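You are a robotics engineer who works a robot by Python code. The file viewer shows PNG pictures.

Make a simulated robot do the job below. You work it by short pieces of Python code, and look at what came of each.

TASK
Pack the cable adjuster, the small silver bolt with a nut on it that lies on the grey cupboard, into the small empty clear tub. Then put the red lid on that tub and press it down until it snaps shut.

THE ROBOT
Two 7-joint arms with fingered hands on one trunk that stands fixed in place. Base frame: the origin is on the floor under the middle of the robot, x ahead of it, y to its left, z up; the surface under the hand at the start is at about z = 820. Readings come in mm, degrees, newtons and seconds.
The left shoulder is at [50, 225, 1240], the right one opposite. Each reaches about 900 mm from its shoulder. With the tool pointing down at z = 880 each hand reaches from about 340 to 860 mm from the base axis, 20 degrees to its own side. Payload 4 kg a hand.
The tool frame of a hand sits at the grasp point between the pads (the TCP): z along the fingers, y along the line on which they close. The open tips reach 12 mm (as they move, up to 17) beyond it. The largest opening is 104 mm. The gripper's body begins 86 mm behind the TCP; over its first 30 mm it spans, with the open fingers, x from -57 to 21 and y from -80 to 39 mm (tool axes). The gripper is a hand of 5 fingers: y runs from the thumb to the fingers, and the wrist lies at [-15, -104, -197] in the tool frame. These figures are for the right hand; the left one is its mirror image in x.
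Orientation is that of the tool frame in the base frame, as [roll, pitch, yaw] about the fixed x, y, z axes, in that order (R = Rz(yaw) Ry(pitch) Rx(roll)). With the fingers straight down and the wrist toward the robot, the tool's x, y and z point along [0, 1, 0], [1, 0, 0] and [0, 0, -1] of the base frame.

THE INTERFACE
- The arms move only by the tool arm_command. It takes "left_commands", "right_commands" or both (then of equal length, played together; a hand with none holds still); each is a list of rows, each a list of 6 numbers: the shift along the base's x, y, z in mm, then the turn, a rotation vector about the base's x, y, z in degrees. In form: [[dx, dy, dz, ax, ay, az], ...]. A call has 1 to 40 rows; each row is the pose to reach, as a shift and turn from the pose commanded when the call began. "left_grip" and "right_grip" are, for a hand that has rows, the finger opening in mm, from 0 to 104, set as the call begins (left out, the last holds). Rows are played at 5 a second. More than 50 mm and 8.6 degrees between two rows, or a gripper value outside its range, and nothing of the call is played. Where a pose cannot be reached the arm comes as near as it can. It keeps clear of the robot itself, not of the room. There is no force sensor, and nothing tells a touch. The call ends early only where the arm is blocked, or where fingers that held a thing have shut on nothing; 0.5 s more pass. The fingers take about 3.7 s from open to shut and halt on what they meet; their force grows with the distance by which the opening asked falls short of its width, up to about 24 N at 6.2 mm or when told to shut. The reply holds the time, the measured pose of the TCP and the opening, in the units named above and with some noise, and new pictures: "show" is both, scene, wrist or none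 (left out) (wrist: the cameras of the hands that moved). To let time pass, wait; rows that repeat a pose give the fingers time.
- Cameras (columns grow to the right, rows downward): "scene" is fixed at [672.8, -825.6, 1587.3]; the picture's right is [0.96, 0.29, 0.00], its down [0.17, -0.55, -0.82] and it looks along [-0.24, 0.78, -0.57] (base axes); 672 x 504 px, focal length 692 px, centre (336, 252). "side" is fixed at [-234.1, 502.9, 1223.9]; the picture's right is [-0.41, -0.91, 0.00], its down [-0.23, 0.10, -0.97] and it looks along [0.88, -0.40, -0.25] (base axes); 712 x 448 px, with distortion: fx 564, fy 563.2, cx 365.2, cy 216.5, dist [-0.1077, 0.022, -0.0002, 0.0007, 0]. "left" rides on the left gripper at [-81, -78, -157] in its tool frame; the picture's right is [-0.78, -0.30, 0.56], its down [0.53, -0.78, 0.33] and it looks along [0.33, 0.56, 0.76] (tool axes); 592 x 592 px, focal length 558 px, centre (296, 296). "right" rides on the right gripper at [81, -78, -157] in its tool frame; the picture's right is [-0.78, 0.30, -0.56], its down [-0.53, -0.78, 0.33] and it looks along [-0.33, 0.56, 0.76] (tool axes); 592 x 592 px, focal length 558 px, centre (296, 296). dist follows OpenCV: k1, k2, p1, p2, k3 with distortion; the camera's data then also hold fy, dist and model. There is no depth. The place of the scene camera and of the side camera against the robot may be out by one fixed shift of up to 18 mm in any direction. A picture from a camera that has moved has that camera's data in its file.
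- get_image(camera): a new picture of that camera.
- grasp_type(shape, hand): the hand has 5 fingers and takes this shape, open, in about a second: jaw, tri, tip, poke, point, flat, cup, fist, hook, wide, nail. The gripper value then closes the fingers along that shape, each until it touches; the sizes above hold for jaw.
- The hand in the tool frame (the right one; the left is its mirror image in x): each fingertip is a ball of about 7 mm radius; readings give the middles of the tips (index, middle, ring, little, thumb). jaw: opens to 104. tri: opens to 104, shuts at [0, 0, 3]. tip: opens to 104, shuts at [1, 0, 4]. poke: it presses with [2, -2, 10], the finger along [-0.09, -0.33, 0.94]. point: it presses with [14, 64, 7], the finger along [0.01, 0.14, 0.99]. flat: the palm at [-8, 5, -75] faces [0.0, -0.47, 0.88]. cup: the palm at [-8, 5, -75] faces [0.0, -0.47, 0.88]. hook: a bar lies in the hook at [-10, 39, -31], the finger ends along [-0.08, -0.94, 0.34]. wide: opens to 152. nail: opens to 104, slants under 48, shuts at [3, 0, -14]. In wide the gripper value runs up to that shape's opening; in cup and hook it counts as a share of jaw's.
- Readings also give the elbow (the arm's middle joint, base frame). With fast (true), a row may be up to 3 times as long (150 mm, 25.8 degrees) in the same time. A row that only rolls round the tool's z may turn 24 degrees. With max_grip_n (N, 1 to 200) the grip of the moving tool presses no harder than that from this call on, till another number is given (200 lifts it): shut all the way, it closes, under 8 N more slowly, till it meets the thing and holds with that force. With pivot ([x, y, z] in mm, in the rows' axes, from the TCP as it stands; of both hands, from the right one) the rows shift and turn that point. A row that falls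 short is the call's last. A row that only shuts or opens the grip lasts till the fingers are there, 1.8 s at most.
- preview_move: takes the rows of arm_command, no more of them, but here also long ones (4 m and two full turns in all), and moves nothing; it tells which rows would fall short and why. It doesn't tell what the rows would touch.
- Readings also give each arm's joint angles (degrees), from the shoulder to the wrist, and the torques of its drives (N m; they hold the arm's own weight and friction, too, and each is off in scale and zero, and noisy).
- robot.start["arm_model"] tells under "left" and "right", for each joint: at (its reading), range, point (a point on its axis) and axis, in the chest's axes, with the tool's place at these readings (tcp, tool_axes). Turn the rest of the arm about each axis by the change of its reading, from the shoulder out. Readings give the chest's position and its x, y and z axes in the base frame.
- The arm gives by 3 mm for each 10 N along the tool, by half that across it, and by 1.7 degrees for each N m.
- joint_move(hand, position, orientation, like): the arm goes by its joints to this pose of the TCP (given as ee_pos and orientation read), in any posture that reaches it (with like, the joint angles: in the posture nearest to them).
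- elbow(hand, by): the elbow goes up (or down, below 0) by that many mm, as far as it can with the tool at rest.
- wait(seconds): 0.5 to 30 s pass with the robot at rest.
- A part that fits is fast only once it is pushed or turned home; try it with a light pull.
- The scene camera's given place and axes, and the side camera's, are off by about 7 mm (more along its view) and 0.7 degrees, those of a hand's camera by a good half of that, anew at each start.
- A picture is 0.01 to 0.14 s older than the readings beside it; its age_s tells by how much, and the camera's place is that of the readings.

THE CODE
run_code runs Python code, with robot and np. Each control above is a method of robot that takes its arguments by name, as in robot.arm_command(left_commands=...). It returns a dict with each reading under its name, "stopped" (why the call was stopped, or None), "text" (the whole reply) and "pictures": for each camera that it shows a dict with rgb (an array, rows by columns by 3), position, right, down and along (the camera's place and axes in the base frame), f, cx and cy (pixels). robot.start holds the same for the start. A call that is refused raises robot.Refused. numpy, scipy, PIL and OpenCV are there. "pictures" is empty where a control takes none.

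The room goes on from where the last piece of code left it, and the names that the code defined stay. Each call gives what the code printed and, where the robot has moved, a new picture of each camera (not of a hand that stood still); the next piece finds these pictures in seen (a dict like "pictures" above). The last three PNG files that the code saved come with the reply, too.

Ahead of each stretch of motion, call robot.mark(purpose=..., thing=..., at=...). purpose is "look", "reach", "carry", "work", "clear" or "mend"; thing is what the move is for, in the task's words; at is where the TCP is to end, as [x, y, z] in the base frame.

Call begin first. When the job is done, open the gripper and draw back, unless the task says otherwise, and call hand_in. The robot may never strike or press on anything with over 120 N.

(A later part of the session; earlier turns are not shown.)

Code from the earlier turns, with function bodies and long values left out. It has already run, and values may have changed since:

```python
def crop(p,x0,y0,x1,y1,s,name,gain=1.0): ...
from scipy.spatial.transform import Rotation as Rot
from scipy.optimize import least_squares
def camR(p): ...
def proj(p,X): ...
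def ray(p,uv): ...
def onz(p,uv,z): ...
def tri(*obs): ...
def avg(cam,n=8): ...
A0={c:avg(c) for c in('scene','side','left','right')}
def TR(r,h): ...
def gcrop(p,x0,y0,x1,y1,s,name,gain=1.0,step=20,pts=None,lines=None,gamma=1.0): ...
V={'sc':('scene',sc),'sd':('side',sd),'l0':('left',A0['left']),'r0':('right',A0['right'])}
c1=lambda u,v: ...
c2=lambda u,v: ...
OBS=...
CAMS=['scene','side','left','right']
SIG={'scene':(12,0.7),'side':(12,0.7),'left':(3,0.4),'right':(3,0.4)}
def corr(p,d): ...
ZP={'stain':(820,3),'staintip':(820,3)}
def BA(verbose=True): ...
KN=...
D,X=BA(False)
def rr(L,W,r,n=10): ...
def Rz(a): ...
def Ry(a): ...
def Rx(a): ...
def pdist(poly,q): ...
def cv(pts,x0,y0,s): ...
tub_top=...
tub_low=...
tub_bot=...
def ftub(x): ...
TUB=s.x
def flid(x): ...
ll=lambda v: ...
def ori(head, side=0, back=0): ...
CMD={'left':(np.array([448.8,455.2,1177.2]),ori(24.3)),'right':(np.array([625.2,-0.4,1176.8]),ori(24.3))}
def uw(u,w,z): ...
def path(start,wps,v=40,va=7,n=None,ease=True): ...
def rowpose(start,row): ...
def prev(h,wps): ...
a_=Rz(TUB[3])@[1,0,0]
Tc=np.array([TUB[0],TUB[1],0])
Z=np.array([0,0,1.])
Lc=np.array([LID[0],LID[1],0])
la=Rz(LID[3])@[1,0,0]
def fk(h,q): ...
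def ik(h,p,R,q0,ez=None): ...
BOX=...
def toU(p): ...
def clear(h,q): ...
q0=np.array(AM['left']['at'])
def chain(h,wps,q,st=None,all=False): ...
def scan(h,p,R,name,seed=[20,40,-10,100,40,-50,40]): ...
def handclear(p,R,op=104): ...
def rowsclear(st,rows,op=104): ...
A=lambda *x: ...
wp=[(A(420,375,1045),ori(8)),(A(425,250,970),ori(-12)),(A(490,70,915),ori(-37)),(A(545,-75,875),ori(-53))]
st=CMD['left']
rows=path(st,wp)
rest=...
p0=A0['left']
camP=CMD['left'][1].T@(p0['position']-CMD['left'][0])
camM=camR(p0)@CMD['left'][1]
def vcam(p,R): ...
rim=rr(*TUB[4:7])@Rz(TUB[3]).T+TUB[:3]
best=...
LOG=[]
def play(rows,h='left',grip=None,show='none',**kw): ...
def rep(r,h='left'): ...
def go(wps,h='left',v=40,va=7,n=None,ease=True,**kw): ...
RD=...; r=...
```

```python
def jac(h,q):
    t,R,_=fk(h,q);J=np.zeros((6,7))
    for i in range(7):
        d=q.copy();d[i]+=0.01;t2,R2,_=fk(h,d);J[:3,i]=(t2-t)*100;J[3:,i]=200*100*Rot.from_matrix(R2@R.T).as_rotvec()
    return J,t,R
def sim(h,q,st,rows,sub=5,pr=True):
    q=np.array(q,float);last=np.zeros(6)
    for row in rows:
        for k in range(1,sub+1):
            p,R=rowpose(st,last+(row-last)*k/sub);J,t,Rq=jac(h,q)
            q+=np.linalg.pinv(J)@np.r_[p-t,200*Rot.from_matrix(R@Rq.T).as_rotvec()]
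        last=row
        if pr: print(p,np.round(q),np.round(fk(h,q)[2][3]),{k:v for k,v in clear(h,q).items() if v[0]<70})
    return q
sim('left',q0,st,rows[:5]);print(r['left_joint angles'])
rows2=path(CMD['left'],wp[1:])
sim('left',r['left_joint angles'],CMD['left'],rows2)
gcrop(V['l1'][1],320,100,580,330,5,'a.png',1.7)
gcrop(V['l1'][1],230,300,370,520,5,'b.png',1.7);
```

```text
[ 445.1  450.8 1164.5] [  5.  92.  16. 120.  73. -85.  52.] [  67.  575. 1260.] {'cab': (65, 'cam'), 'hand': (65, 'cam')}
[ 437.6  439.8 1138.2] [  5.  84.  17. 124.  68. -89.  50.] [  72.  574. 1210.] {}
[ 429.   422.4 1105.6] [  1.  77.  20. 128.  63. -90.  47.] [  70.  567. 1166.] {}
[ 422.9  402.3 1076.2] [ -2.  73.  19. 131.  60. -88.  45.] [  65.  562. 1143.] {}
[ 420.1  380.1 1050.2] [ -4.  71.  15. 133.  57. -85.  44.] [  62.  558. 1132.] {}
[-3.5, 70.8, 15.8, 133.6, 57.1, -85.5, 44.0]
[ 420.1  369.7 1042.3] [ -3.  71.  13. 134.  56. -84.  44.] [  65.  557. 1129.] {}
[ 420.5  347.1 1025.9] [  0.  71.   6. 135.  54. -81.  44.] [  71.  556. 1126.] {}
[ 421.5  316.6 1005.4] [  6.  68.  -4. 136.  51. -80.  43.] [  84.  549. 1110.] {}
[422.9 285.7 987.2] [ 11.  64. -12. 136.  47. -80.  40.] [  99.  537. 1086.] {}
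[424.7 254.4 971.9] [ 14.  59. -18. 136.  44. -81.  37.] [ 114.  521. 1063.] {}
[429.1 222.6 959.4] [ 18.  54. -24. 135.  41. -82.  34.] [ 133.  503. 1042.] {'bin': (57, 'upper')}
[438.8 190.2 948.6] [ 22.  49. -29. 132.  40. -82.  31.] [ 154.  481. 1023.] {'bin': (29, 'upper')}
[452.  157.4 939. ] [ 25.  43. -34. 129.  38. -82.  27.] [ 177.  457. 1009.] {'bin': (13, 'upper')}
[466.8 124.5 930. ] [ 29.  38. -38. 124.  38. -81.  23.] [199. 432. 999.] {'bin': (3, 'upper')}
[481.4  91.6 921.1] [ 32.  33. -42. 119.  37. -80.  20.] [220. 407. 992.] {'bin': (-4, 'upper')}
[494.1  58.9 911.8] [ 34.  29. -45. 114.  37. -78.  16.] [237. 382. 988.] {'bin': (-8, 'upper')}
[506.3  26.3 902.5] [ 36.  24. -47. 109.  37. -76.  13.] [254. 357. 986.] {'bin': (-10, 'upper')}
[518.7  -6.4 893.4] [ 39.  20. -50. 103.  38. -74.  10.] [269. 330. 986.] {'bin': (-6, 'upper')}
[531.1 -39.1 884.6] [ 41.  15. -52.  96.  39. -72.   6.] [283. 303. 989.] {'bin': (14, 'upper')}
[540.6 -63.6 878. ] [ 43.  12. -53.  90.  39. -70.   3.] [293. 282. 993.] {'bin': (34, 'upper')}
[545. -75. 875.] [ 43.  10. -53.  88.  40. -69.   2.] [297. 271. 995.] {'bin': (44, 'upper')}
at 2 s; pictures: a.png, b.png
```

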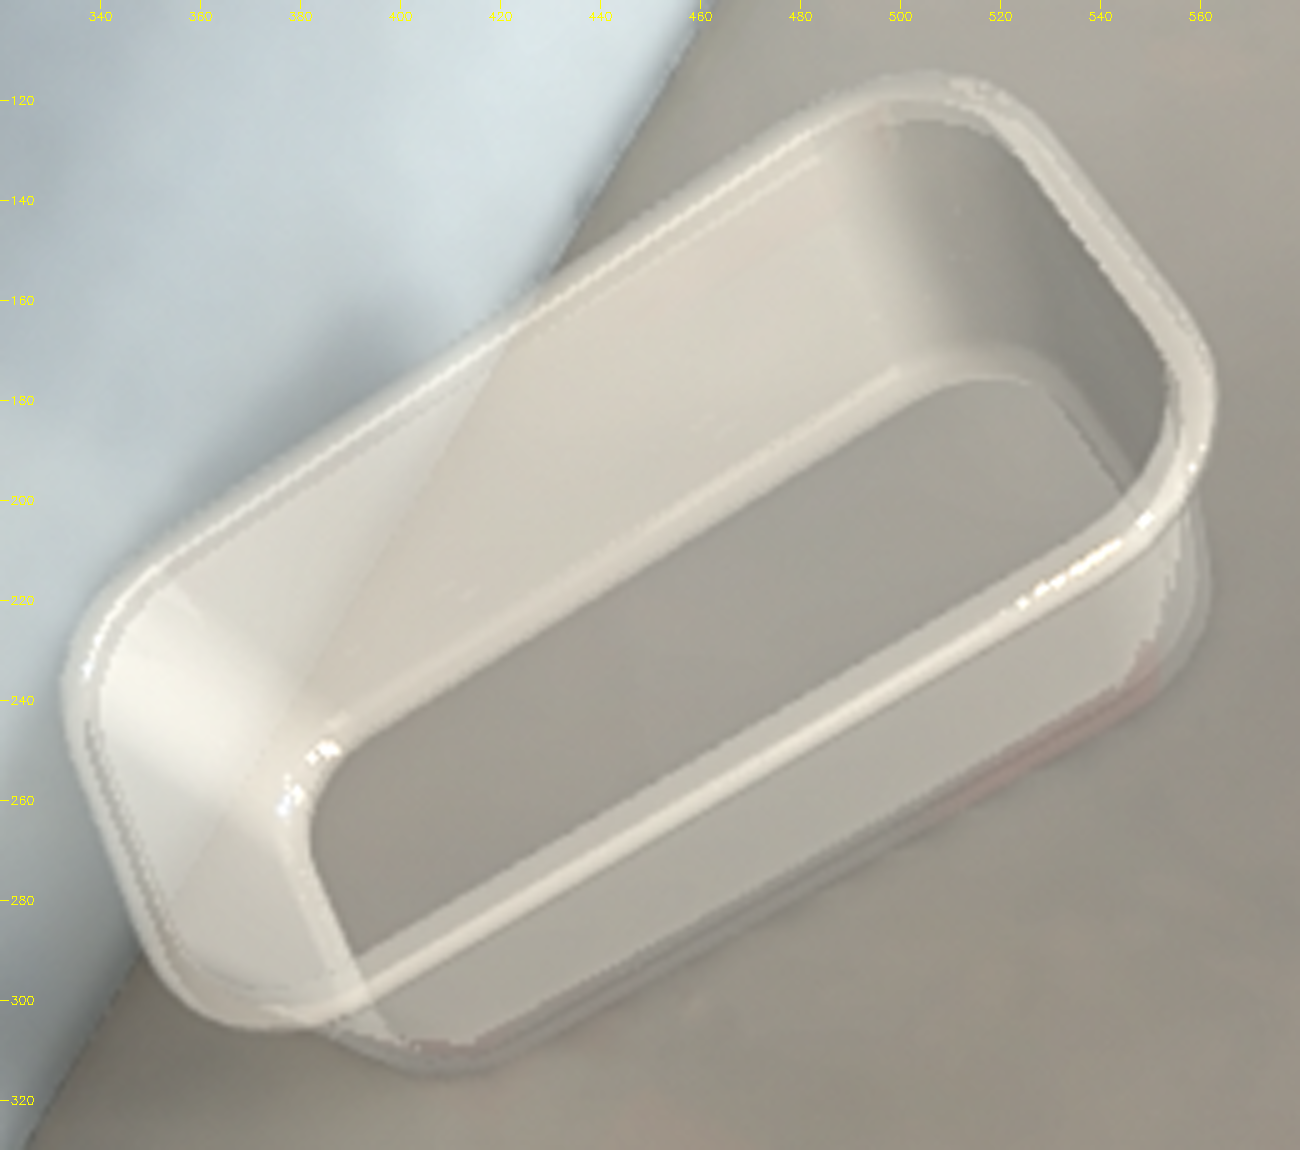

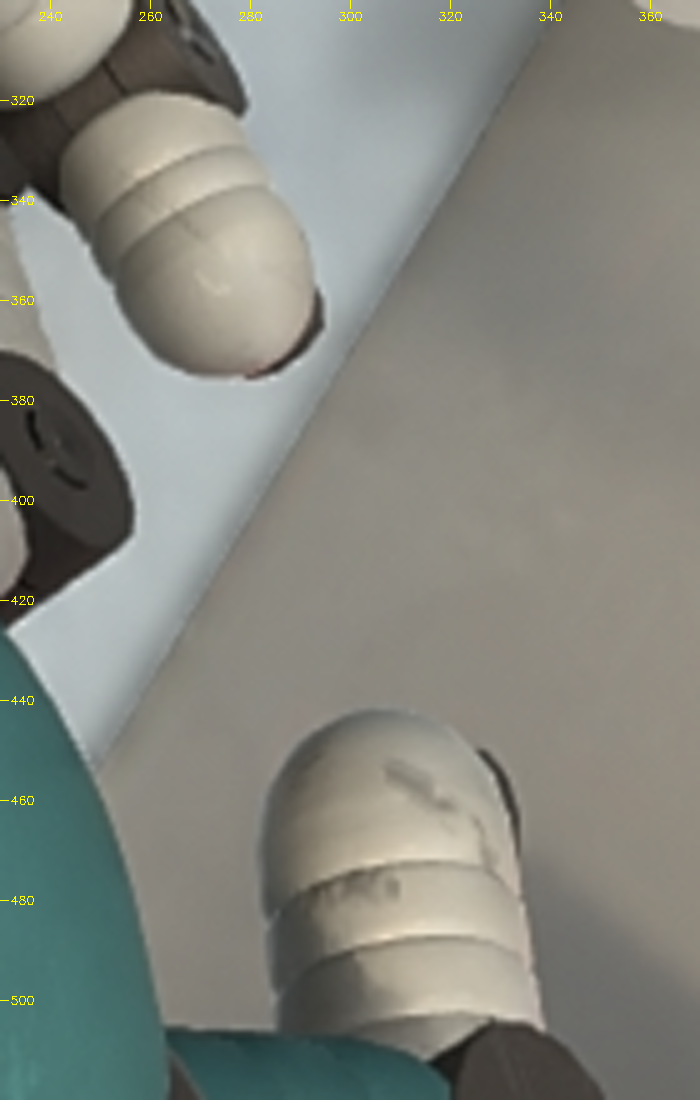

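```python
def simw(q,st,segs,h='left'):
    q=np.array(q,float);out=[]
    for name,wps in segs:
        rws=path(st,wps);w={};s0=st
        for row in rws:
            nx=rowpose(st,row);q=sim(h,q,s0,path(s0,[nx],n=1),3,False);s0=nx;c=clear(h,q)
            for k in c:w[k]=min(w.get(k,(1e9,'')),c[k])
        st=s0;print('   ',name,np.round(q),np.round(fk(h,q)[2][3]),{k:v for k,v in w.items() if v[0]<60})
    return q
tail=[('down',[(A(545,-75,812),ori(-53))]),('totub',[(A(545,-75,850),ori(-53)),(A(560,120,895),ori(-28,15,8)),(Tc-20*a_+895*Z,ori(0,25,10))]),('in',[(Tc+830*Z,ori(0,25,10))]),
('tolid',[(Tc-20*a_+895*Z,ori(0,25,10)),(Lc+10*la+875*Z,ori(-51,18,4)),(Lc-38*la+840*Z,ori(-51,18,4))]),('carry',[(Lc+10*la+875*Z,ori(-51,18,4)),(Tc-38*a_+903*Z,ori(6,18,4))])]
qn=np.array(r['left_joint angles'])
for up in(30,50,70):
    q=qn.copy()
    for k in np.linspace(0,1,8)[1:]: q,e=ik('left',*CMD['left'],q,1128+up*k)
    print(up,q,fk('left',q)[2][3]);simw(q,CMD['left'],[('reach',wp[1:])]+tail)
print('high route')
wpH=[(A(420,250,1035),ori(-12)),(A(470,90,985),ori(-37)),(A(545,-75,875),ori(-53))]
simw(qn,CMD['left'],[('reach',wpH)]+tail);
```

```text
30 [ -8.4  75.9  17.6 133.4  58.5 -80.6  46.9] [  57.2  566.  1158. ]
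    reach [ 45.  11. -56.  88.  41. -68.   3.] [ 303.  278. 1002.] {'bin': (-1, 'upper')}
    down [ 41.  11. -58.  82.  39. -60.   0.] [286. 273. 984.] {'bin': (31, 'upper')}
    totub [ 30.  44. -40. 105.   7. -74.  31.] [ 193.  460. 1021.] {'cab': (53, 'wrist'), 'bin': (-3, 'upper')}
    in [ 25.  44. -41.  98.   2. -64.  35.] [ 174.  459. 1009.] {'bin': (13, 'upper')}
    tolid [ -4.  74. -46. 140.   5. -40.  26.] [  57.  558. 1129.] {'cab': (53, 'wrist'), 'bin': (16, 'upper')}
    carry [ 36.  41. -41. 102.  14. -83.  37.] [ 222.  444. 1027.] {'cab': (28, 'wrist'), 'hand': (37, 'wrist'), 'bin': (31, 'upper')}
50 [-13.8  79.2  21.1 133.4  59.5 -77.5  48.8] [  54.2  570.2 1177.9]
    reach [-74. 180.  36.  88.  52.  -9.  77.] [ 391.  211. 1319.] {'hand': (53, 'upper')}
    down [-85. 179.  39.  81.  46. -12.  75.] [ 400.  220. 1253.] {}
    totub [-76. 137.  38. 105.  24. -58.  90.] [ 310.  455. 1288.] {'cab': (33, 'fore'), 'hand': (35, 'fore')}
    in [-85. 138.  38.  98.  16. -55.  96.] [ 317.  452. 1246.] {'cab': (41, 'fore'), 'hand': (50, 'fore')}
    tolid [-86. 114.  25. 140. -21. -45.  74.] [ 204.  540. 1233.] {'cab': (33, 'fore'), 'hand': (36, 'fore'), 'bin': (30, 'flange')}
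    carry [-71. 142.  36. 102.  41. -53.  92.] [ 323.  431. 1315.] {'cab': (21, 'fore'), 'hand': (8, 'fore'), 'bin': (34, 'flange')}
70 [-22.5  82.3  28.1 133.4  60.3 -74.4  50.7] [  51.8  573.1 1197.8]
    reach [-75. 180.  37.  88.  55. -10.  73.] [ 392.  216. 1316.] {'hand': (52, 'upper')}
    down [-86. 178.  40.  81.  48. -12.  72.] [ 400.  224. 1250.] {}
    totub [-77. 136.  40. 105.  24. -58.  88.] [ 307.  460. 1282.] {'cab': (34, 'fore'), 'hand': (37, 'fore')}
    in [-86. 137.  40.  98.  16. -55.  94.] [ 314.  456. 1241.] {'cab': (42, 'fore'), 'hand': (52, 'fore')}
    tolid [-87. 113.  27. 140. -21. -45.  72.] [ 198.  543. 1229.] {'cab': (34, 'fore'), 'hand': (37, 'fore'), 'bin': (30, 'flange')}
    carry [-73. 141.  38. 102.  40. -55.  90.] [ 320.  437. 1307.] {'cab': (21, 'fore'), 'hand': (9, 'fore'), 'bin': (34, 'flange')}
high route
    reach [ 45.  12. -56.  88.  41. -68.   4.] [ 304.  279. 1003.] {'bin': (15, 'upper')}
    down [ 41.  11. -58.  82.  40. -60.   0.] [287. 274. 986.] {'bin': (32, 'upper')}
    totub [ 30.  45. -41. 105.   7. -74.  32.] [ 194.  461. 1024.] {'cab': (53, 'wrist'), 'bin': (-1, 'upper')}
    in [ 25.  44. -42.  98.   2. -64.  35.] [ 175.  460. 1011.] {'bin': (15, 'upper')}
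    tolid [ -3.  74. -48. 140.   5. -40.  26.] [  58.  558. 1130.] {'cab': (53, 'wrist'), 'bin': (18, 'upper')}
    carry [ 36.  41. -41. 102.  14. -82.  37.] [ 222.  446. 1029.] {'cab': (28, 'wrist'), 'hand': (37, 'wrist'), 'bin': (33, 'upper')}
at 2 s; pictures: none, as the robot has not moved
```

```python
wpH=[(A(412,250,1055),ori(-12)),(A(445,90,1030),ori(-35)),(A(505,-25,965),ori(-49)),(A(545,-75,862),ori(-53))]
q=simw(qn,CMD['left'],[('reach',wpH)])
rowsH=path(CMD['left'],wpH);print(len(rowsH),rowsclear(CMD['left'],rowsH,30))
prev('left',[rowpose(CMD['left'],x) for x in rowsH])
e0=fk('left',q)[2][3][2]
for up in(50,70,90):
    q2=q.copy()
    for k in np.linspace(0,1,8)[1:]: q2,e=ik('left',*wpH[-1],q2,e0+up*k)
    print(up,q2,fk('left',q2)[2][3]);simw(q2,wpH[-1],tail)
```

```text
reach [ 45.  12. -58.  87.  42. -65.   4.] [ 304.  282. 1004.] {'bin': (38, 'upper')}
18 {'cab': (23, 'knuckle'), 'hand': (27, 'knuckle'), 'bin': (119, 'thumb'), 'wall': (121, 'fing'), 'top': (30, 'tip')}
every row is in reach
left fingertips at the last pose, as now bent (base frame): [[554.0, -92.0, 877.0], [549.0, -67.0, 911.0], [561.0, -54.0, 918.0], [569.0, -47.0, 925.0], [530.0, -58.0, 878.0]]
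50 [ 56.2  16.8 -73.7  86.7  49.3 -56.5  13.6] [ 336.1  307.8 1054.3]
    down [ 53.  16. -75.  81.  47. -51.  12.] [ 325.  301. 1036.] {}
    totub [ 47.  53. -64. 105.  13. -71.  47.] [ 220.  493. 1090.] {'cab': (53, 'wrist')}
    in [ 41.  52. -66.  98.   7. -63.  51.] [ 208.  490. 1073.] {'bin': (49, 'fore')}
    tolid [ 25.  78. -78. 140.  -2. -40.  38.] [  93.  563. 1157.] {'cab': (53, 'wrist'), 'bin': (30, 'flange')}
    carry [ 51.  49. -64. 102.  23. -78.  51.] [ 244.  479. 1095.] {'cab': (28, 'wrist'), 'hand': (37, 'wrist'), 'bin': (34, 'flange')}
70 [ 60.3  17.7 -79.5  86.7  51.7 -53.2  17. ] [ 346.6  312.9 1074.3]
    down [ 57.  16. -81.  81.  49. -48.  15.] [ 337.  305. 1054.] {}
    totub [ 52.  54. -72. 105.  14. -70.  51.] [ 228.  498. 1109.] {'cab': (53, 'wrist')}
    in [ 47.  53. -74.  98.   8. -62.  55.] [ 217.  495. 1090.] {'bin': (58, 'fore')}
    tolid [ 33.  78. -86. 140.  -4. -40.  41.] [ 101.  563. 1163.] {'cab': (53, 'wrist'), 'bin': (30, 'flange')}
    carry [ 57.  51. -71. 102.  25. -76.  54.] [ 250.  484. 1115.] {'cab': (28, 'wrist'), 'hand': (37, 'wrist'), 'bin': (34, 'flange')}
90 [ 64.4  18.3 -85.1  86.7  53.9 -49.9  20.1] [ 356.   315.8 1094.3]
    down [ 60.  17. -87.  81.  51. -45.  19.] [ 347.  307. 1072.] {}
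    totub [ 58.  55. -79. 105.  15. -69.  54.] [ 235.  501. 1127.] {'cab': (52, 'fore')}
    in [ 52.  54. -81.  98.   9. -62.  59.] [ 227.  497. 1106.] {}
    tolid [ 40.  78. -93. 140.  -5. -40.  43.] [ 108.  563. 1168.] {'cab': (52, 'fore'), 'bin': (30, 'flange')}
    carry [ 62.  52. -78. 102.  27. -75.  58.] [ 257.  488. 1133.] {'cab': (28, 'wrist'), 'hand': (35, 'fore'), 'bin': (34, 'flange')}
at 2 s; pictures: scene, side
```

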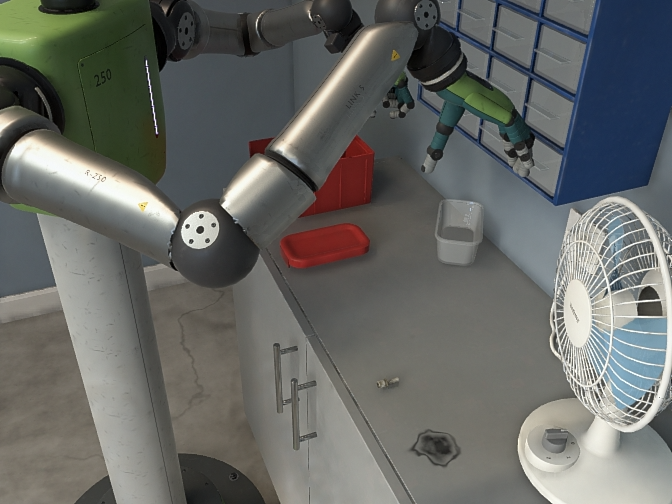

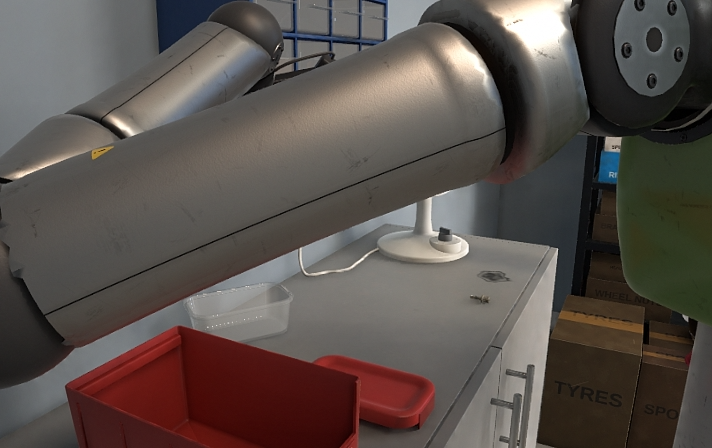

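```python
wpH=[(A(404,255,1048),ori(-12)),(A(442,90,1027),ori(-35)),(A(503,-25,962),ori(-49)),(A(545,-73,858),ori(-53))]
rowsH=path(CMD['left'],wpH);simw(qn,CMD['left'],[('reach',wpH)]);print(rowsclear(CMD['left'],rowsH,30))
pr=prev('left',[rowpose(CMD['left'],x) for x in rowsH])
def snap(k,r,cams=('left','scene','side'),n=8):
    for c in cams: V[{'left':'l','scene':'sc','side':'sd','right':'r'}[c]+k]=(c,avg(c,n))
    RD[k]=r
if 'every row is in reach' in pr['text']:
    r=play(rowsH);snap('2',r)
    gcrop(V['l2'][1],230,300,450,520,5,'a.png',1.5)
    gcrop(V['sc2'][1],330,290,450,410,8,'b.png',1.3,step=10)
    gcrop(V['sd2'][1],430,210,530,320,8,'c.png',1.3,step=10)
```

```text
reach [ 45.  12. -58.  87.  42. -65.   4.] [ 302.  283. 1002.] {'bin': (35, 'upper')}
{'cab': (26, 'knuckle'), 'hand': (37, 'knuckle'), 'bin': (117, 'thumb'), 'wall': (122, 'fing'), 'top': (26, 'tip')}
every row is in reach
left fingertips at the last pose, as now bent (base frame): [[554.0, -90.0, 873.0], [549.0, -65.0, 907.0], [561.0, -52.0, 914.0], [569.0, -45.0, 921.0], [530.0, -56.0, 874.0]]
t 6.5 stopped None pos [545.6 -72.9 859.4] err [0.6 0.1 1.4] [ 0.1 -0.1 -0.1] grip 26.5
 tips [[-1.7, 20.8, -14.1], [7.6, -4.0, -46.4], [23.7, -7.2, -55.3], [35.9, -9.1, -61.9], [-1.7, -20.8, -14.9]] 
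 q [45.0, 12.3, -57.9, 86.3, 42.0, -64.7, 3.2] elbow [297.0, 283.8, 1002.0] tau [15.93, -1.88, 6.18, 6.02, -0.08, 0.6, 0.0]
at 7 s; pictures: scene, left, side, a.png, b.png, c.png
```

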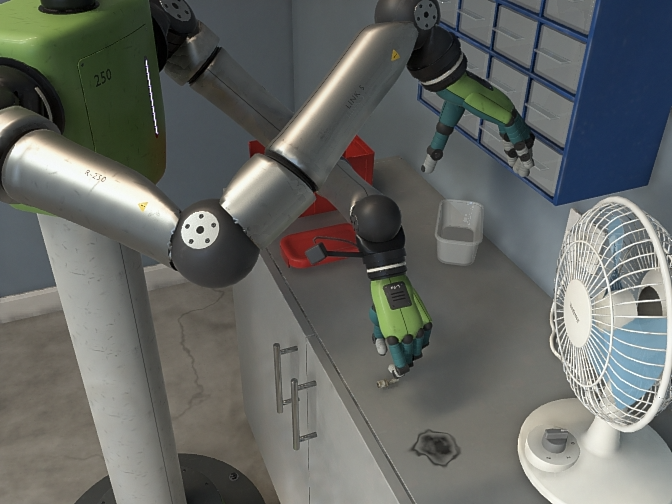

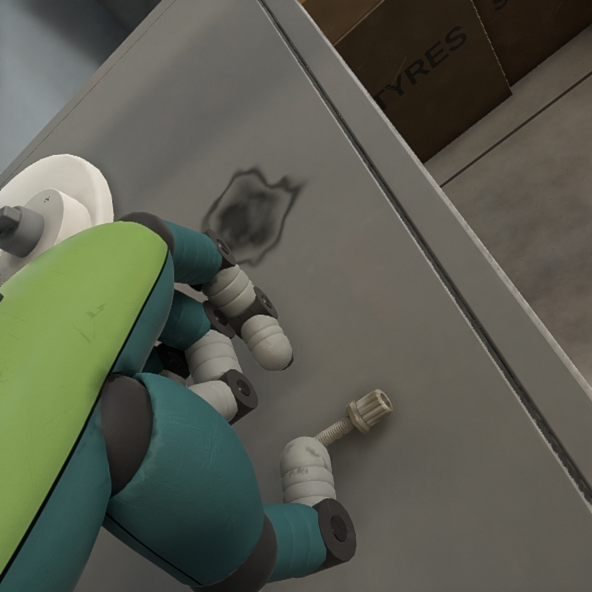

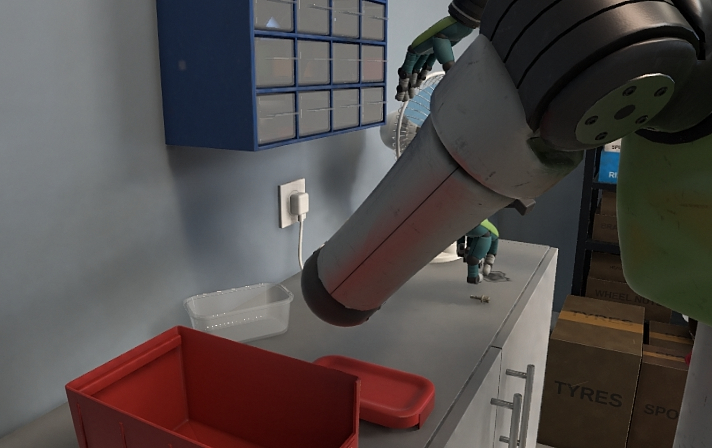

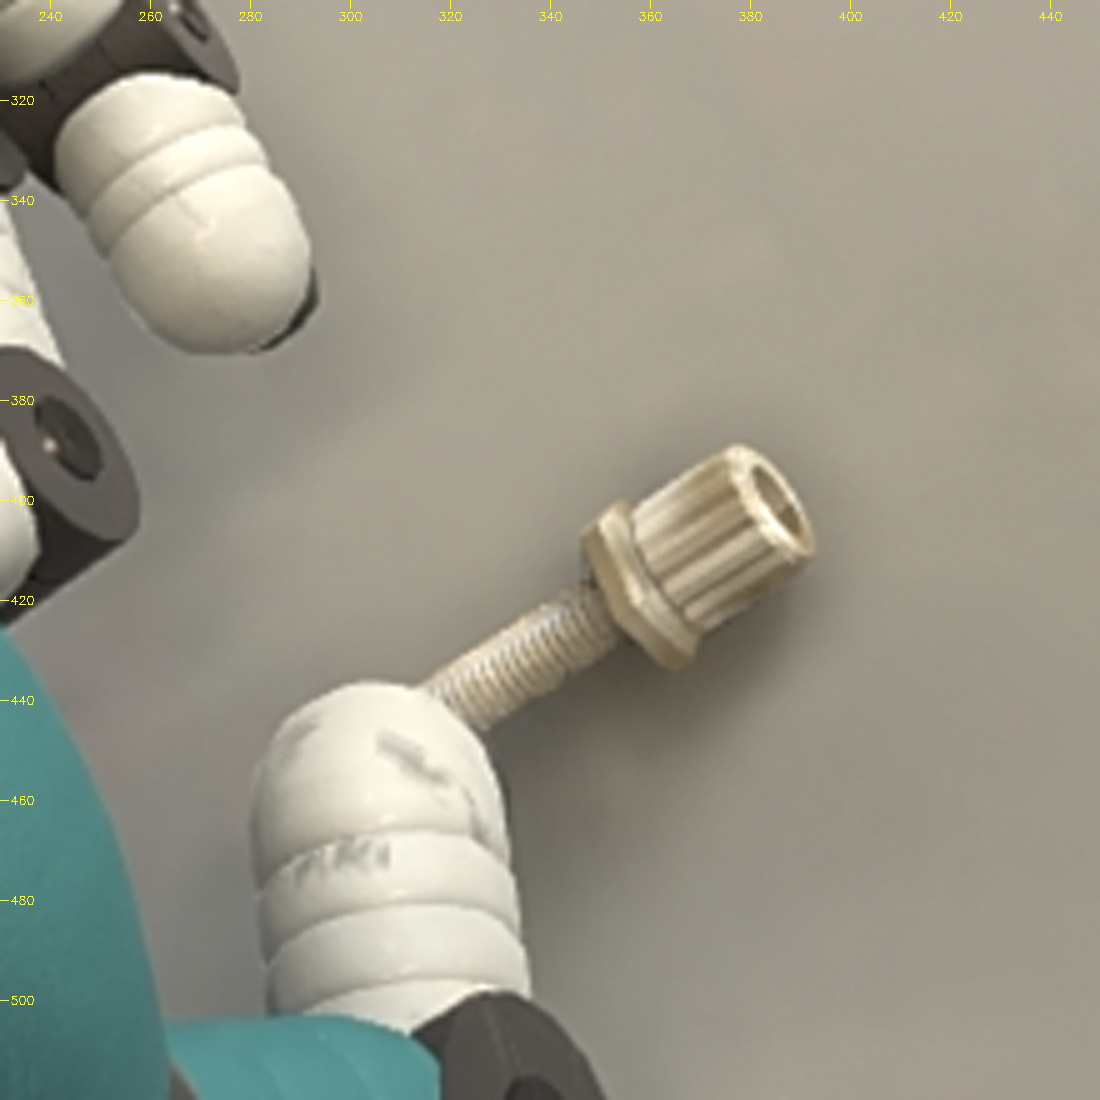

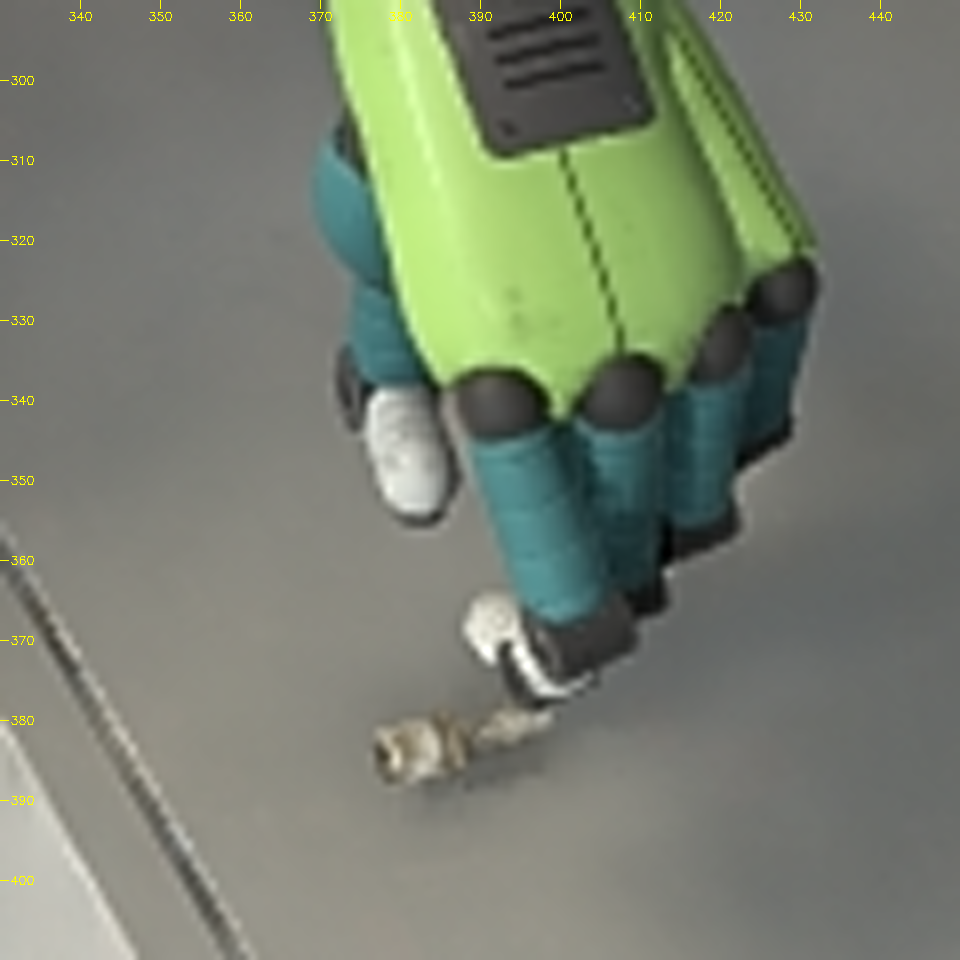

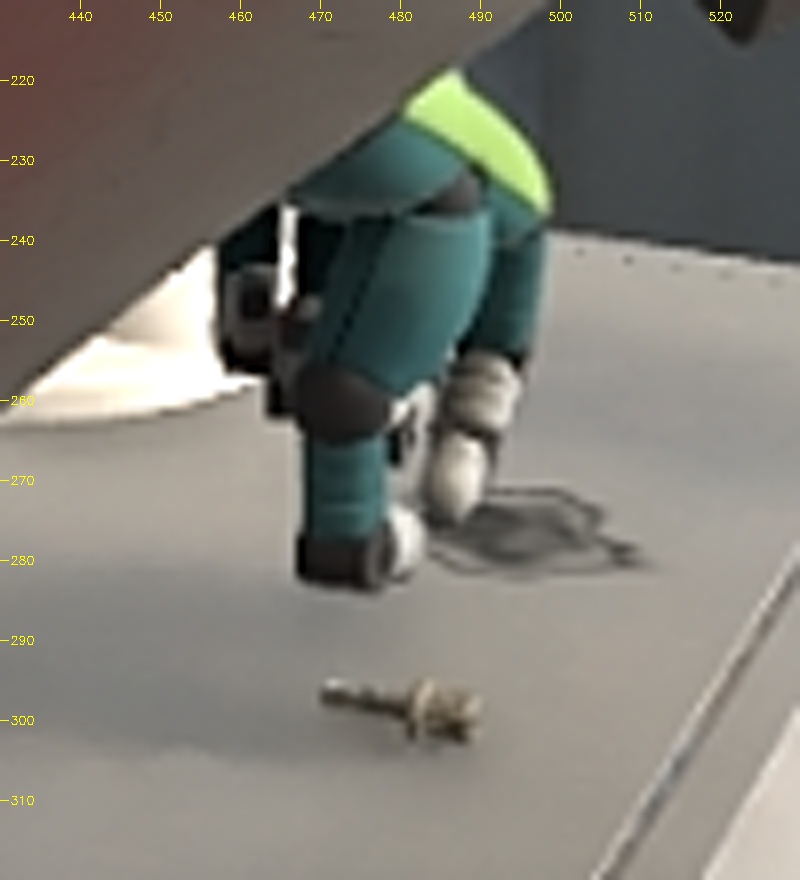

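```python
def tipsW(r,h='left'):
    t,R=TR(r,h);return np.array(r[h+'_fingertips'])@R.T+t
F2=tipsW(RD['2'])
KN+=[('l2',F2[0],(272.2,350.4),2),('l2',F2[4],(305.4,461.6),2),('sc',F2[4],(381.9,349.8),0.8),('sc',F2[0],(392.1,368.1),0.8),('sd',F2[4],(478.5,277.5),0.8),('sd',F2[0],(486.6,271.8),0.8)]
OBS['bhead']['l2']=(385,400);OBS['staintip']['l2']=(306,181);OBS['cabFL']['l1']=(265,80)
OBS['nut']={'l2':(230+640/5,300+586/5),'sc':(360+372/14,360+315/14),'sd':(460+455/20,285+275/20)}
tub_top['l1']=cv([(63,690),(80,622),(125,562),(250,476),(450,338),(650,207),(830,96),(920,71),(990,82),(1045,125),(1120,222),(1190,322),(1214,380)],320,100,5)
tub_low['l1']=cv([(85,800),(115,880),(150,965),(200,1015),(270,1030),(1180,510),(1208,455)],320,100,5)
tub_bot['l1']=cv([(440,1078),(520,1056),(700,958),(900,848),(1100,740),(1180,680)],320,100,5)
def BA2(verbose=True):
    names=list(OBS);X0=[tri(*[(V[v][1],uv) for v,uv in OBS[n].items()])[0] for n in names]
    used=set([v for n in OBS for v in OBS[n]]+[k[0] for k in KN]+list(tub_top)+list(tub_low)+list(tub_bot))
    def f(x,parts=False):
        D={c:x[6*i:6*i+6] for i,c in enumerate(CAMS)};X=x[34:].reshape(-1,3)
        C={v:corr(V[v][1],D[V[v][0]]) for v in used};r=[]
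        for n,Xi in zip(names,X):
            for v,uv in OBS[n].items(): r+=list((proj(C[v],Xi)[0]-uv)/(0.7 if v[0]=='s' else 2.5))
            if n in ZP: r.append((Xi[2]-ZP[n][0])/ZP[n][1])
        for v,Xk,uv,s in KN: r+=list((proj(C[v],Xk)[0]-uv)/s)
        for c in CAMS: r+=list(D[c][:3]/SIG[c][0])+list(D[c][3:]/SIG[c][1])
        cx,cy,z,yaw,L,W,rad,hb,ins,z0=x[24:34];R=Rz(yaw)
        for nm,dd,poly,w in(('top',tub_top,rr(L,W,rad)@R.T+[cx,cy,z],1),('low',tub_low,rr(L,W,rad)@R.T+[cx,cy,z-hb],1),('bot',tub_bot,rr(L-2*ins,W-2*ins,rad-4)@R.T+[cx,cy,z0],0.5)):
            for v,q in dd.items():
                e=pdist(proj(C[v],poly),q);r+=list(w*e/(0.6 if v[0]=='s' else 1.2))
                if parts: print(nm,v,e)
        return np.array(r)
    s=least_squares(f,np.r_[np.concatenate([D[c] for c in CAMS]),TUB,np.ravel(X0)],loss='soft_l1')
    D2={c:s.x[6*i:6*i+6] for i,c in enumerate(CAMS)};X=dict(zip(names,s.x[34:].reshape(-1,3)))
    print('cost',s.cost,'tub',s.x[24:34]);[print(c,np.round(D2[c],2).tolist()) for c in D2]
    if verbose:
        f(s.x,True)
        for n in names: print(n,X[n],[(v,np.round(proj(corr(V[v][1],D2[V[v][0]]),X[n])[0]-uv,1).tolist()) for v,uv in OBS[n].items()])
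        print([(v,np.round(proj(corr(V[v][1],D2[V[v][0]]),Xk)[0]-uv,1).tolist()) for v,Xk,uv,s_ in KN])
    return D2,X,s.x[24:34]
D,X,TUB=BA2()
C={v:corr(p,D[c]) for v,(c,p) in V.items()}
zb=X['nut'][2]
print([onz(C['l2'],(230+u/5,300+v/5),zb) for u,v in[(775,500),(640,586),(455,708),(738,443),(815,555),(605,507),(680,668)]])
print(F2)
```

```text
cost 26.420363383691985 tub [590.  345.1 878.5  95.8 163.1  90.3  27.2   3.3   8.7 821.3]
scene [12.18, -0.63, -13.04, -0.43, -0.14, 0.44]
side [3.64, -6.8, 15.8, 0.32, 0.19, 0.53]
left [-3.48, -4.95, -1.96, -0.29, -0.31, -0.15]
right [-2.34, 0.94, 1.42, 0.06, 0.18, 0.0]
top sc [-0.1 -0.2  0.   0.4 -0.3 -0.2 -0.  -0.  -0.1 -0.3  0.4]
top sd [ 0.1 -0.3  0.1  0.2  0.4  0.2 -0.3 -0.3 -0.1  0.2]
top l0 [-0.3  0.5 -0.4 -1.5  0.9  0.5  0.1  0.5]
top l1 [-1.3 -0.3 -0.1 -0.3  0.5  0.2 -0.1  0.9  0.7 -0.3 -0.2 -0.8  0.4]
low sc [ 0.5  0.1  0.2 -0.1]
low sd [-0.8 -0.1  0.2  0.4]
low l1 [ 0.3  0.5  0.4  0.  -0.7 -0.3 -0.2]
bot sc [-0.1  0.3 -0.1 -0.1 -0.3]
bot sd [ 0.2 -0.1  0.  -0.1]
bot l1 [-0.4 -0.3 -0.1  0.1  0.5  1. ]
cabFL [ 488.9  333.4 1120.4] [('sc', [-0.2, -0.1]), ('sd', [-0.1, 0.3]), ('l1', [-0.0, -0.8])]
cabFR [ 739.6   23.9 1120.4] [('sc', [-0.1, 0.2]), ('sd', [-0.2, -0.3])]
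cabBL [ 610.6  433.6 1120. ] [('sd', [-0.3, -0.1]), ('l0', [1.8, 0.2])]
gapF [391.1  -5.6 818.3] [('sc', [-0.1, 0.1]), ('sd', [-0.1, -0.1])]
gapB [402.3   4.5 818. ] [('sc', [0.5, -0.3]), ('sd', [0.4, 0.2])]
h1 [330.2   6.4 775.4] [('sc', [-0.1, 0.0]), ('sd', [-0.0, -0.0])]
h2 [389.5 -65.8 774.6] [('sc', [-0.0, 0.0]), ('sd', [-0.0, -0.0])]
stain [ 640.  -172.2  820. ] [('sc', [0.2, -0.1]), ('sd', [0.2, 0.2])]
staintip [ 606.1 -189.7  821.7] [('sc', [-0.5, 0.1]), ('sd', [-0.2, 0.6]), ('l2', [-6.7, -0.4])]
knob [ 791.7 -150.8  881.7] [('sc', [0.2, -0.2]), ('sd', [0.3, 0.3])]
binBR [386.3 451.5 944.1] [('sc', [-0.2, 0.4]), ('sd', [-0.1, -0.2])]
sock [ 777.4  221.3 1010.7] [('sc', [0.0, -0.0]), ('sd', [0.0, 0.0])]
bhead [533.4 -85.1 826.6] [('sc', [-0.1, 0.2]), ('sd', [0.2, -0.0]), ('l2', [-0.8, 0.8])]
btip [561.1 -63.6 826.6] [('sc', [-0.2, 0.1]), ('sd', [-0.2, -0.1])]
x34 [ 675.7  106.  1123.8] [('sd', [-0.0, -0.0]), ('r0', [-0.0, 0.1])]
nut [543.8 -77.1 826.4] [('l2', [-1.3, 0.0]), ('sc', [-1.1, 0.3]), ('sd', [-0.4, -0.1])]
[('sc', [0.2, -0.7]), ('sc', [-0.5, 0.8]), ('sc', [-0.2, 0.4]), ('sc', [1.3, -0.5]), ('sc', [-0.0, 0.3]), ('sd', [0.3, -0.1]), ('sd', [1.5, -0.3]), ('sd', [-0.3, -0.2]), ('sd', [-0.1, 0.4]), ('sd', [0.4, 0.1]), ('l0', [3.2, 0.1]), ('l0', [3.4, -0.2]), ('l0', [0.9, 0.5]), ('r0', [1.7, 1.0]), ('r0', [-0.7, -0.6]), ('r0', [-1.1, -0.3]), ('l2', [-4.4, -1.3]), ('l2', [-1.5, 0.5]), ('sc', [0.5, -0.2]), ('sc', [1.3, -0.0]), ('sd', [0.3, -0.0]), ('sd', [-0.5, -1.2])]
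[array([533.3, -85.5, 826.4]), array([543.3, -77.2, 826.4]), array([557.5, -65.1, 826.4]), array([537.3, -89.4, 826.4]), array([529.2, -81.9, 826.4]), array([547.7, -82.8, 826.4]), array([538.5, -71.7, 826.4])]
[[556.7 -90.6 873.5]
 [549.2 -65.2 905.8]
 [560.2 -53.  914.7]
 [568.8 -44.1 921.4]
 [531.7 -57.3 874.3]]
at 7 s; pictures: none, as the robot has not moved
```

```python
robot.mark(purpose='reach',thing='cable adjuster',at=[542,-78.5,812])
r=robot.elbow(hand='left',by=60);rep(r)
r=go([(A(541.8,-78,832),ori(-52)),(A(541.5,-78.6,815.5),ori(-52))],n=5,grip=23)
snap('3',r)
gcrop(V['l3'][1],200,300,420,520,5,'a.png',1.5)
gcrop(V['sc3'][1],340,330,440,420,8,'b.png',1.3,step=10)
gcrop(V['sd3'][1],440,250,520,325,10,'c.png',1.3,step=10);
```

```text
t 7.6 stopped None pos [545.8 -72.7 859.7] err [0.8 0.3 1.7] [-0.2 -0.1 -0.1] grip 26.5
 tips [[-1.7, 20.8, -14.1], [7.6, -4.0, -46.4], [25.0, -7.3, -55.0], [35.9, -9.1, -61.9], [-1.7, -20.8, -14.9]] 
 q [58.6, 17.7, -77.5, 86.4, 50.9, -53.9, 15.4] elbow [340.8, 313.5, 1065.8] tau [16.3, -0.6, 7.59, 3.97, -0.22, 0.75, -0.09]
t 9.0 stopped None pos [541.2 -77.4 816.5] err [-0.3  1.2  1. ] [-0.1 -0.2 -0.2] grip 22.8
 tips [[-2.4, 19.1, -13.6], [9.3, -3.5, -46.1], [25.0, -7.3, -55.0], [36.4, -8.6, -61.8], [-1.8, -18.8, -14.9]] 
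 q [54.7, 16.1, -78.6, 82.9, 47.0, -50.3, 15.9] elbow [329.2, 299.9, 1044.4] tau [15.94, -1.55, 6.95, 4.4, -0.33, 0.78, 0.06]
at 9 s; pictures: scene, left, side, a.png, b.png, c.png
```

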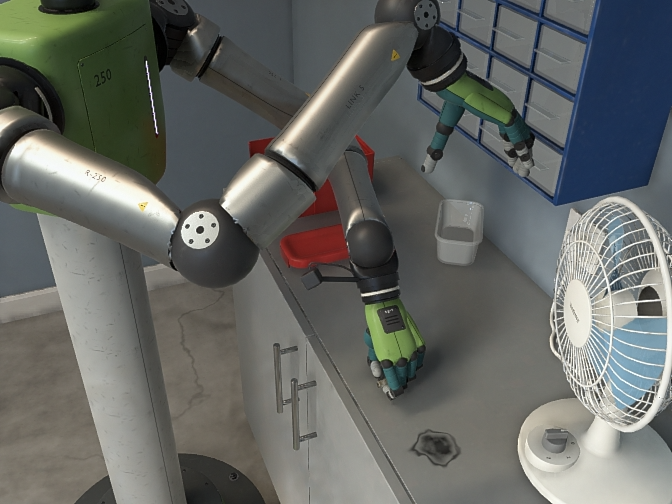

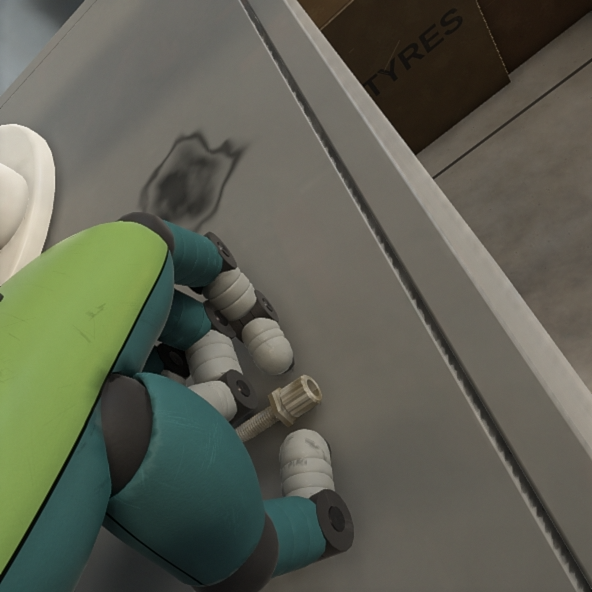

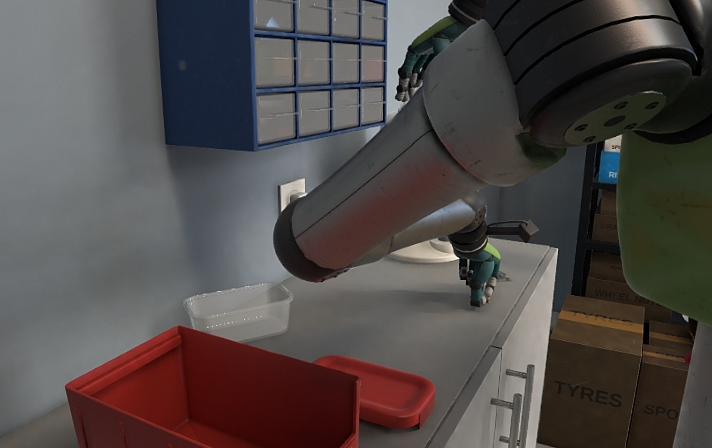

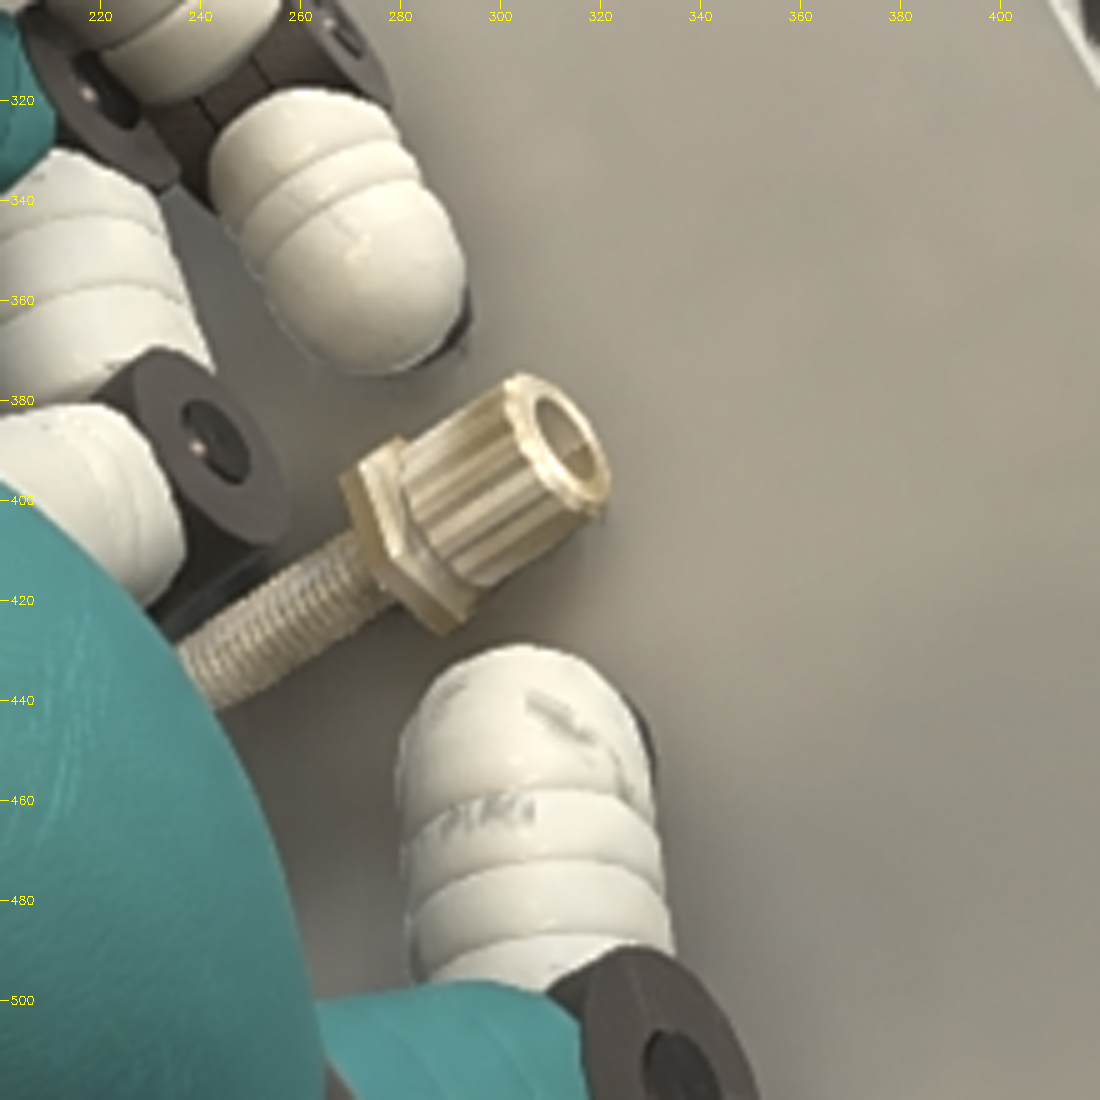

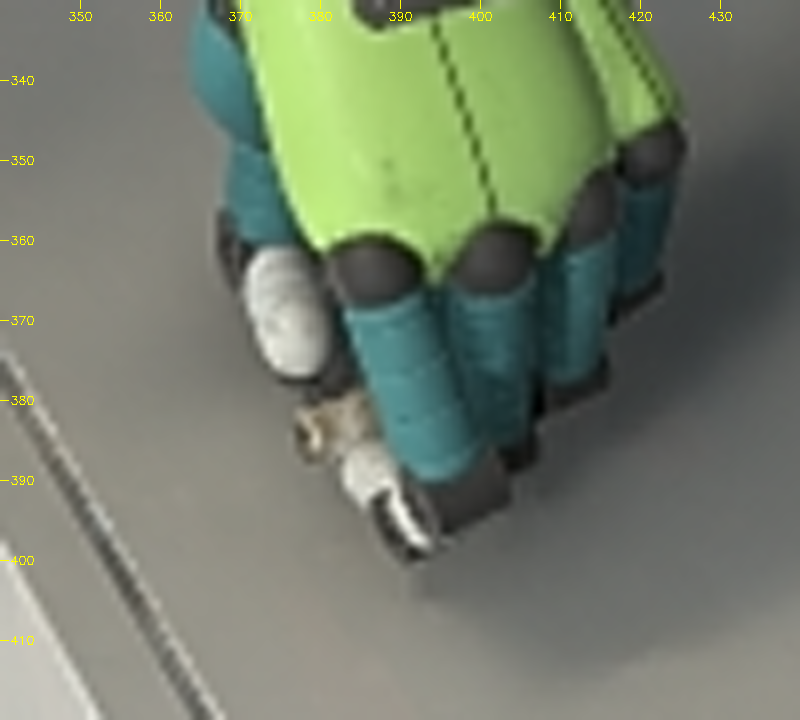

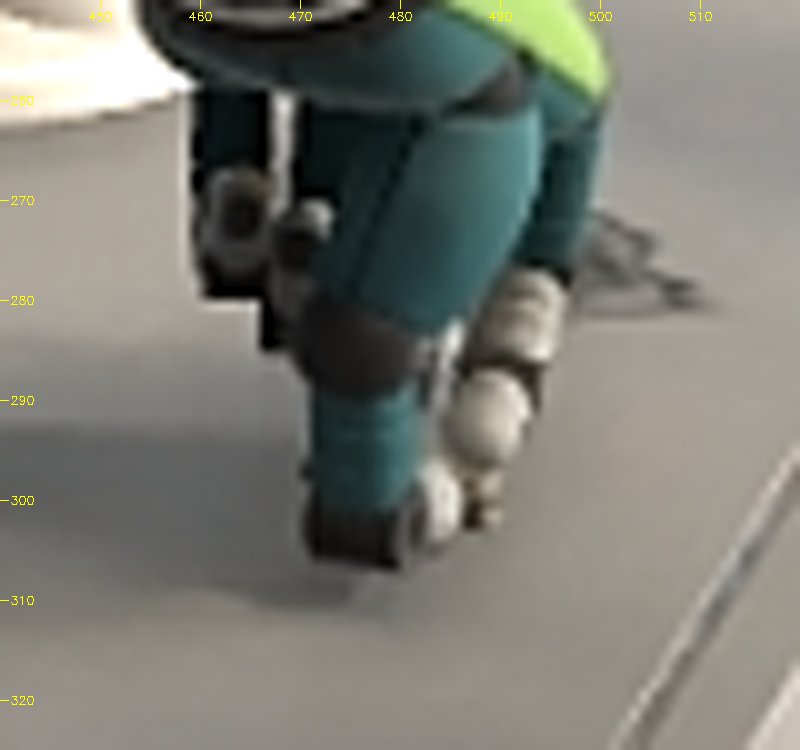

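```python
r=play([[0.6,0,-3.8,0,0,0]])
r=play([[0,0,0,0,0,0]],grip=0,max_grip_n=5)
snap('4',r,n=3)
gcrop(V['l4'][1],200,300,420,520,4,'a.png',1.5);
```

```text
t 9.5 stopped None pos [542.3 -77.1 813.8] err [0.2 1.5 2.1] [-0.2 -0.3 -0.2] grip 22.9
 tips [[-2.4, 19.1, -13.6], [9.3, -3.5, -46.1], [25.0, -7.3, -55.0], [36.4, -8.6, -61.8], [-1.8, -18.8, -14.9]] 
 q [54.5, 16.0, -78.6, 82.2, 47.0, -49.7, 15.5] elbow [331.7, 299.9, 1044.7] tau [15.87, -1.61, 6.85, 4.34, -0.3, 0.57, 0.0]
t 11.0 stopped None pos [542.2 -76.7 813.6] err [0.1 1.9 1.9] [-0.1 -0.2 -0.2] grip 8.7
 tips [[-3.3, 9.9, -13.9], [8.9, -4.6, -51.3], [25.0, -7.7, -58.6], [36.3, -7.9, -65.7], [-2.7, -11.6, -16.4]] 
 q [54.5, 16.0, -78.6, 82.2, 46.9, -49.7, 15.5] elbow [329.2, 300.5, 1041.8] tau [16.33, -1.47, 6.71, 4.62, -0.15, 0.5, 0.0]
at 11 s; pictures: scene, left, side, a.png
```

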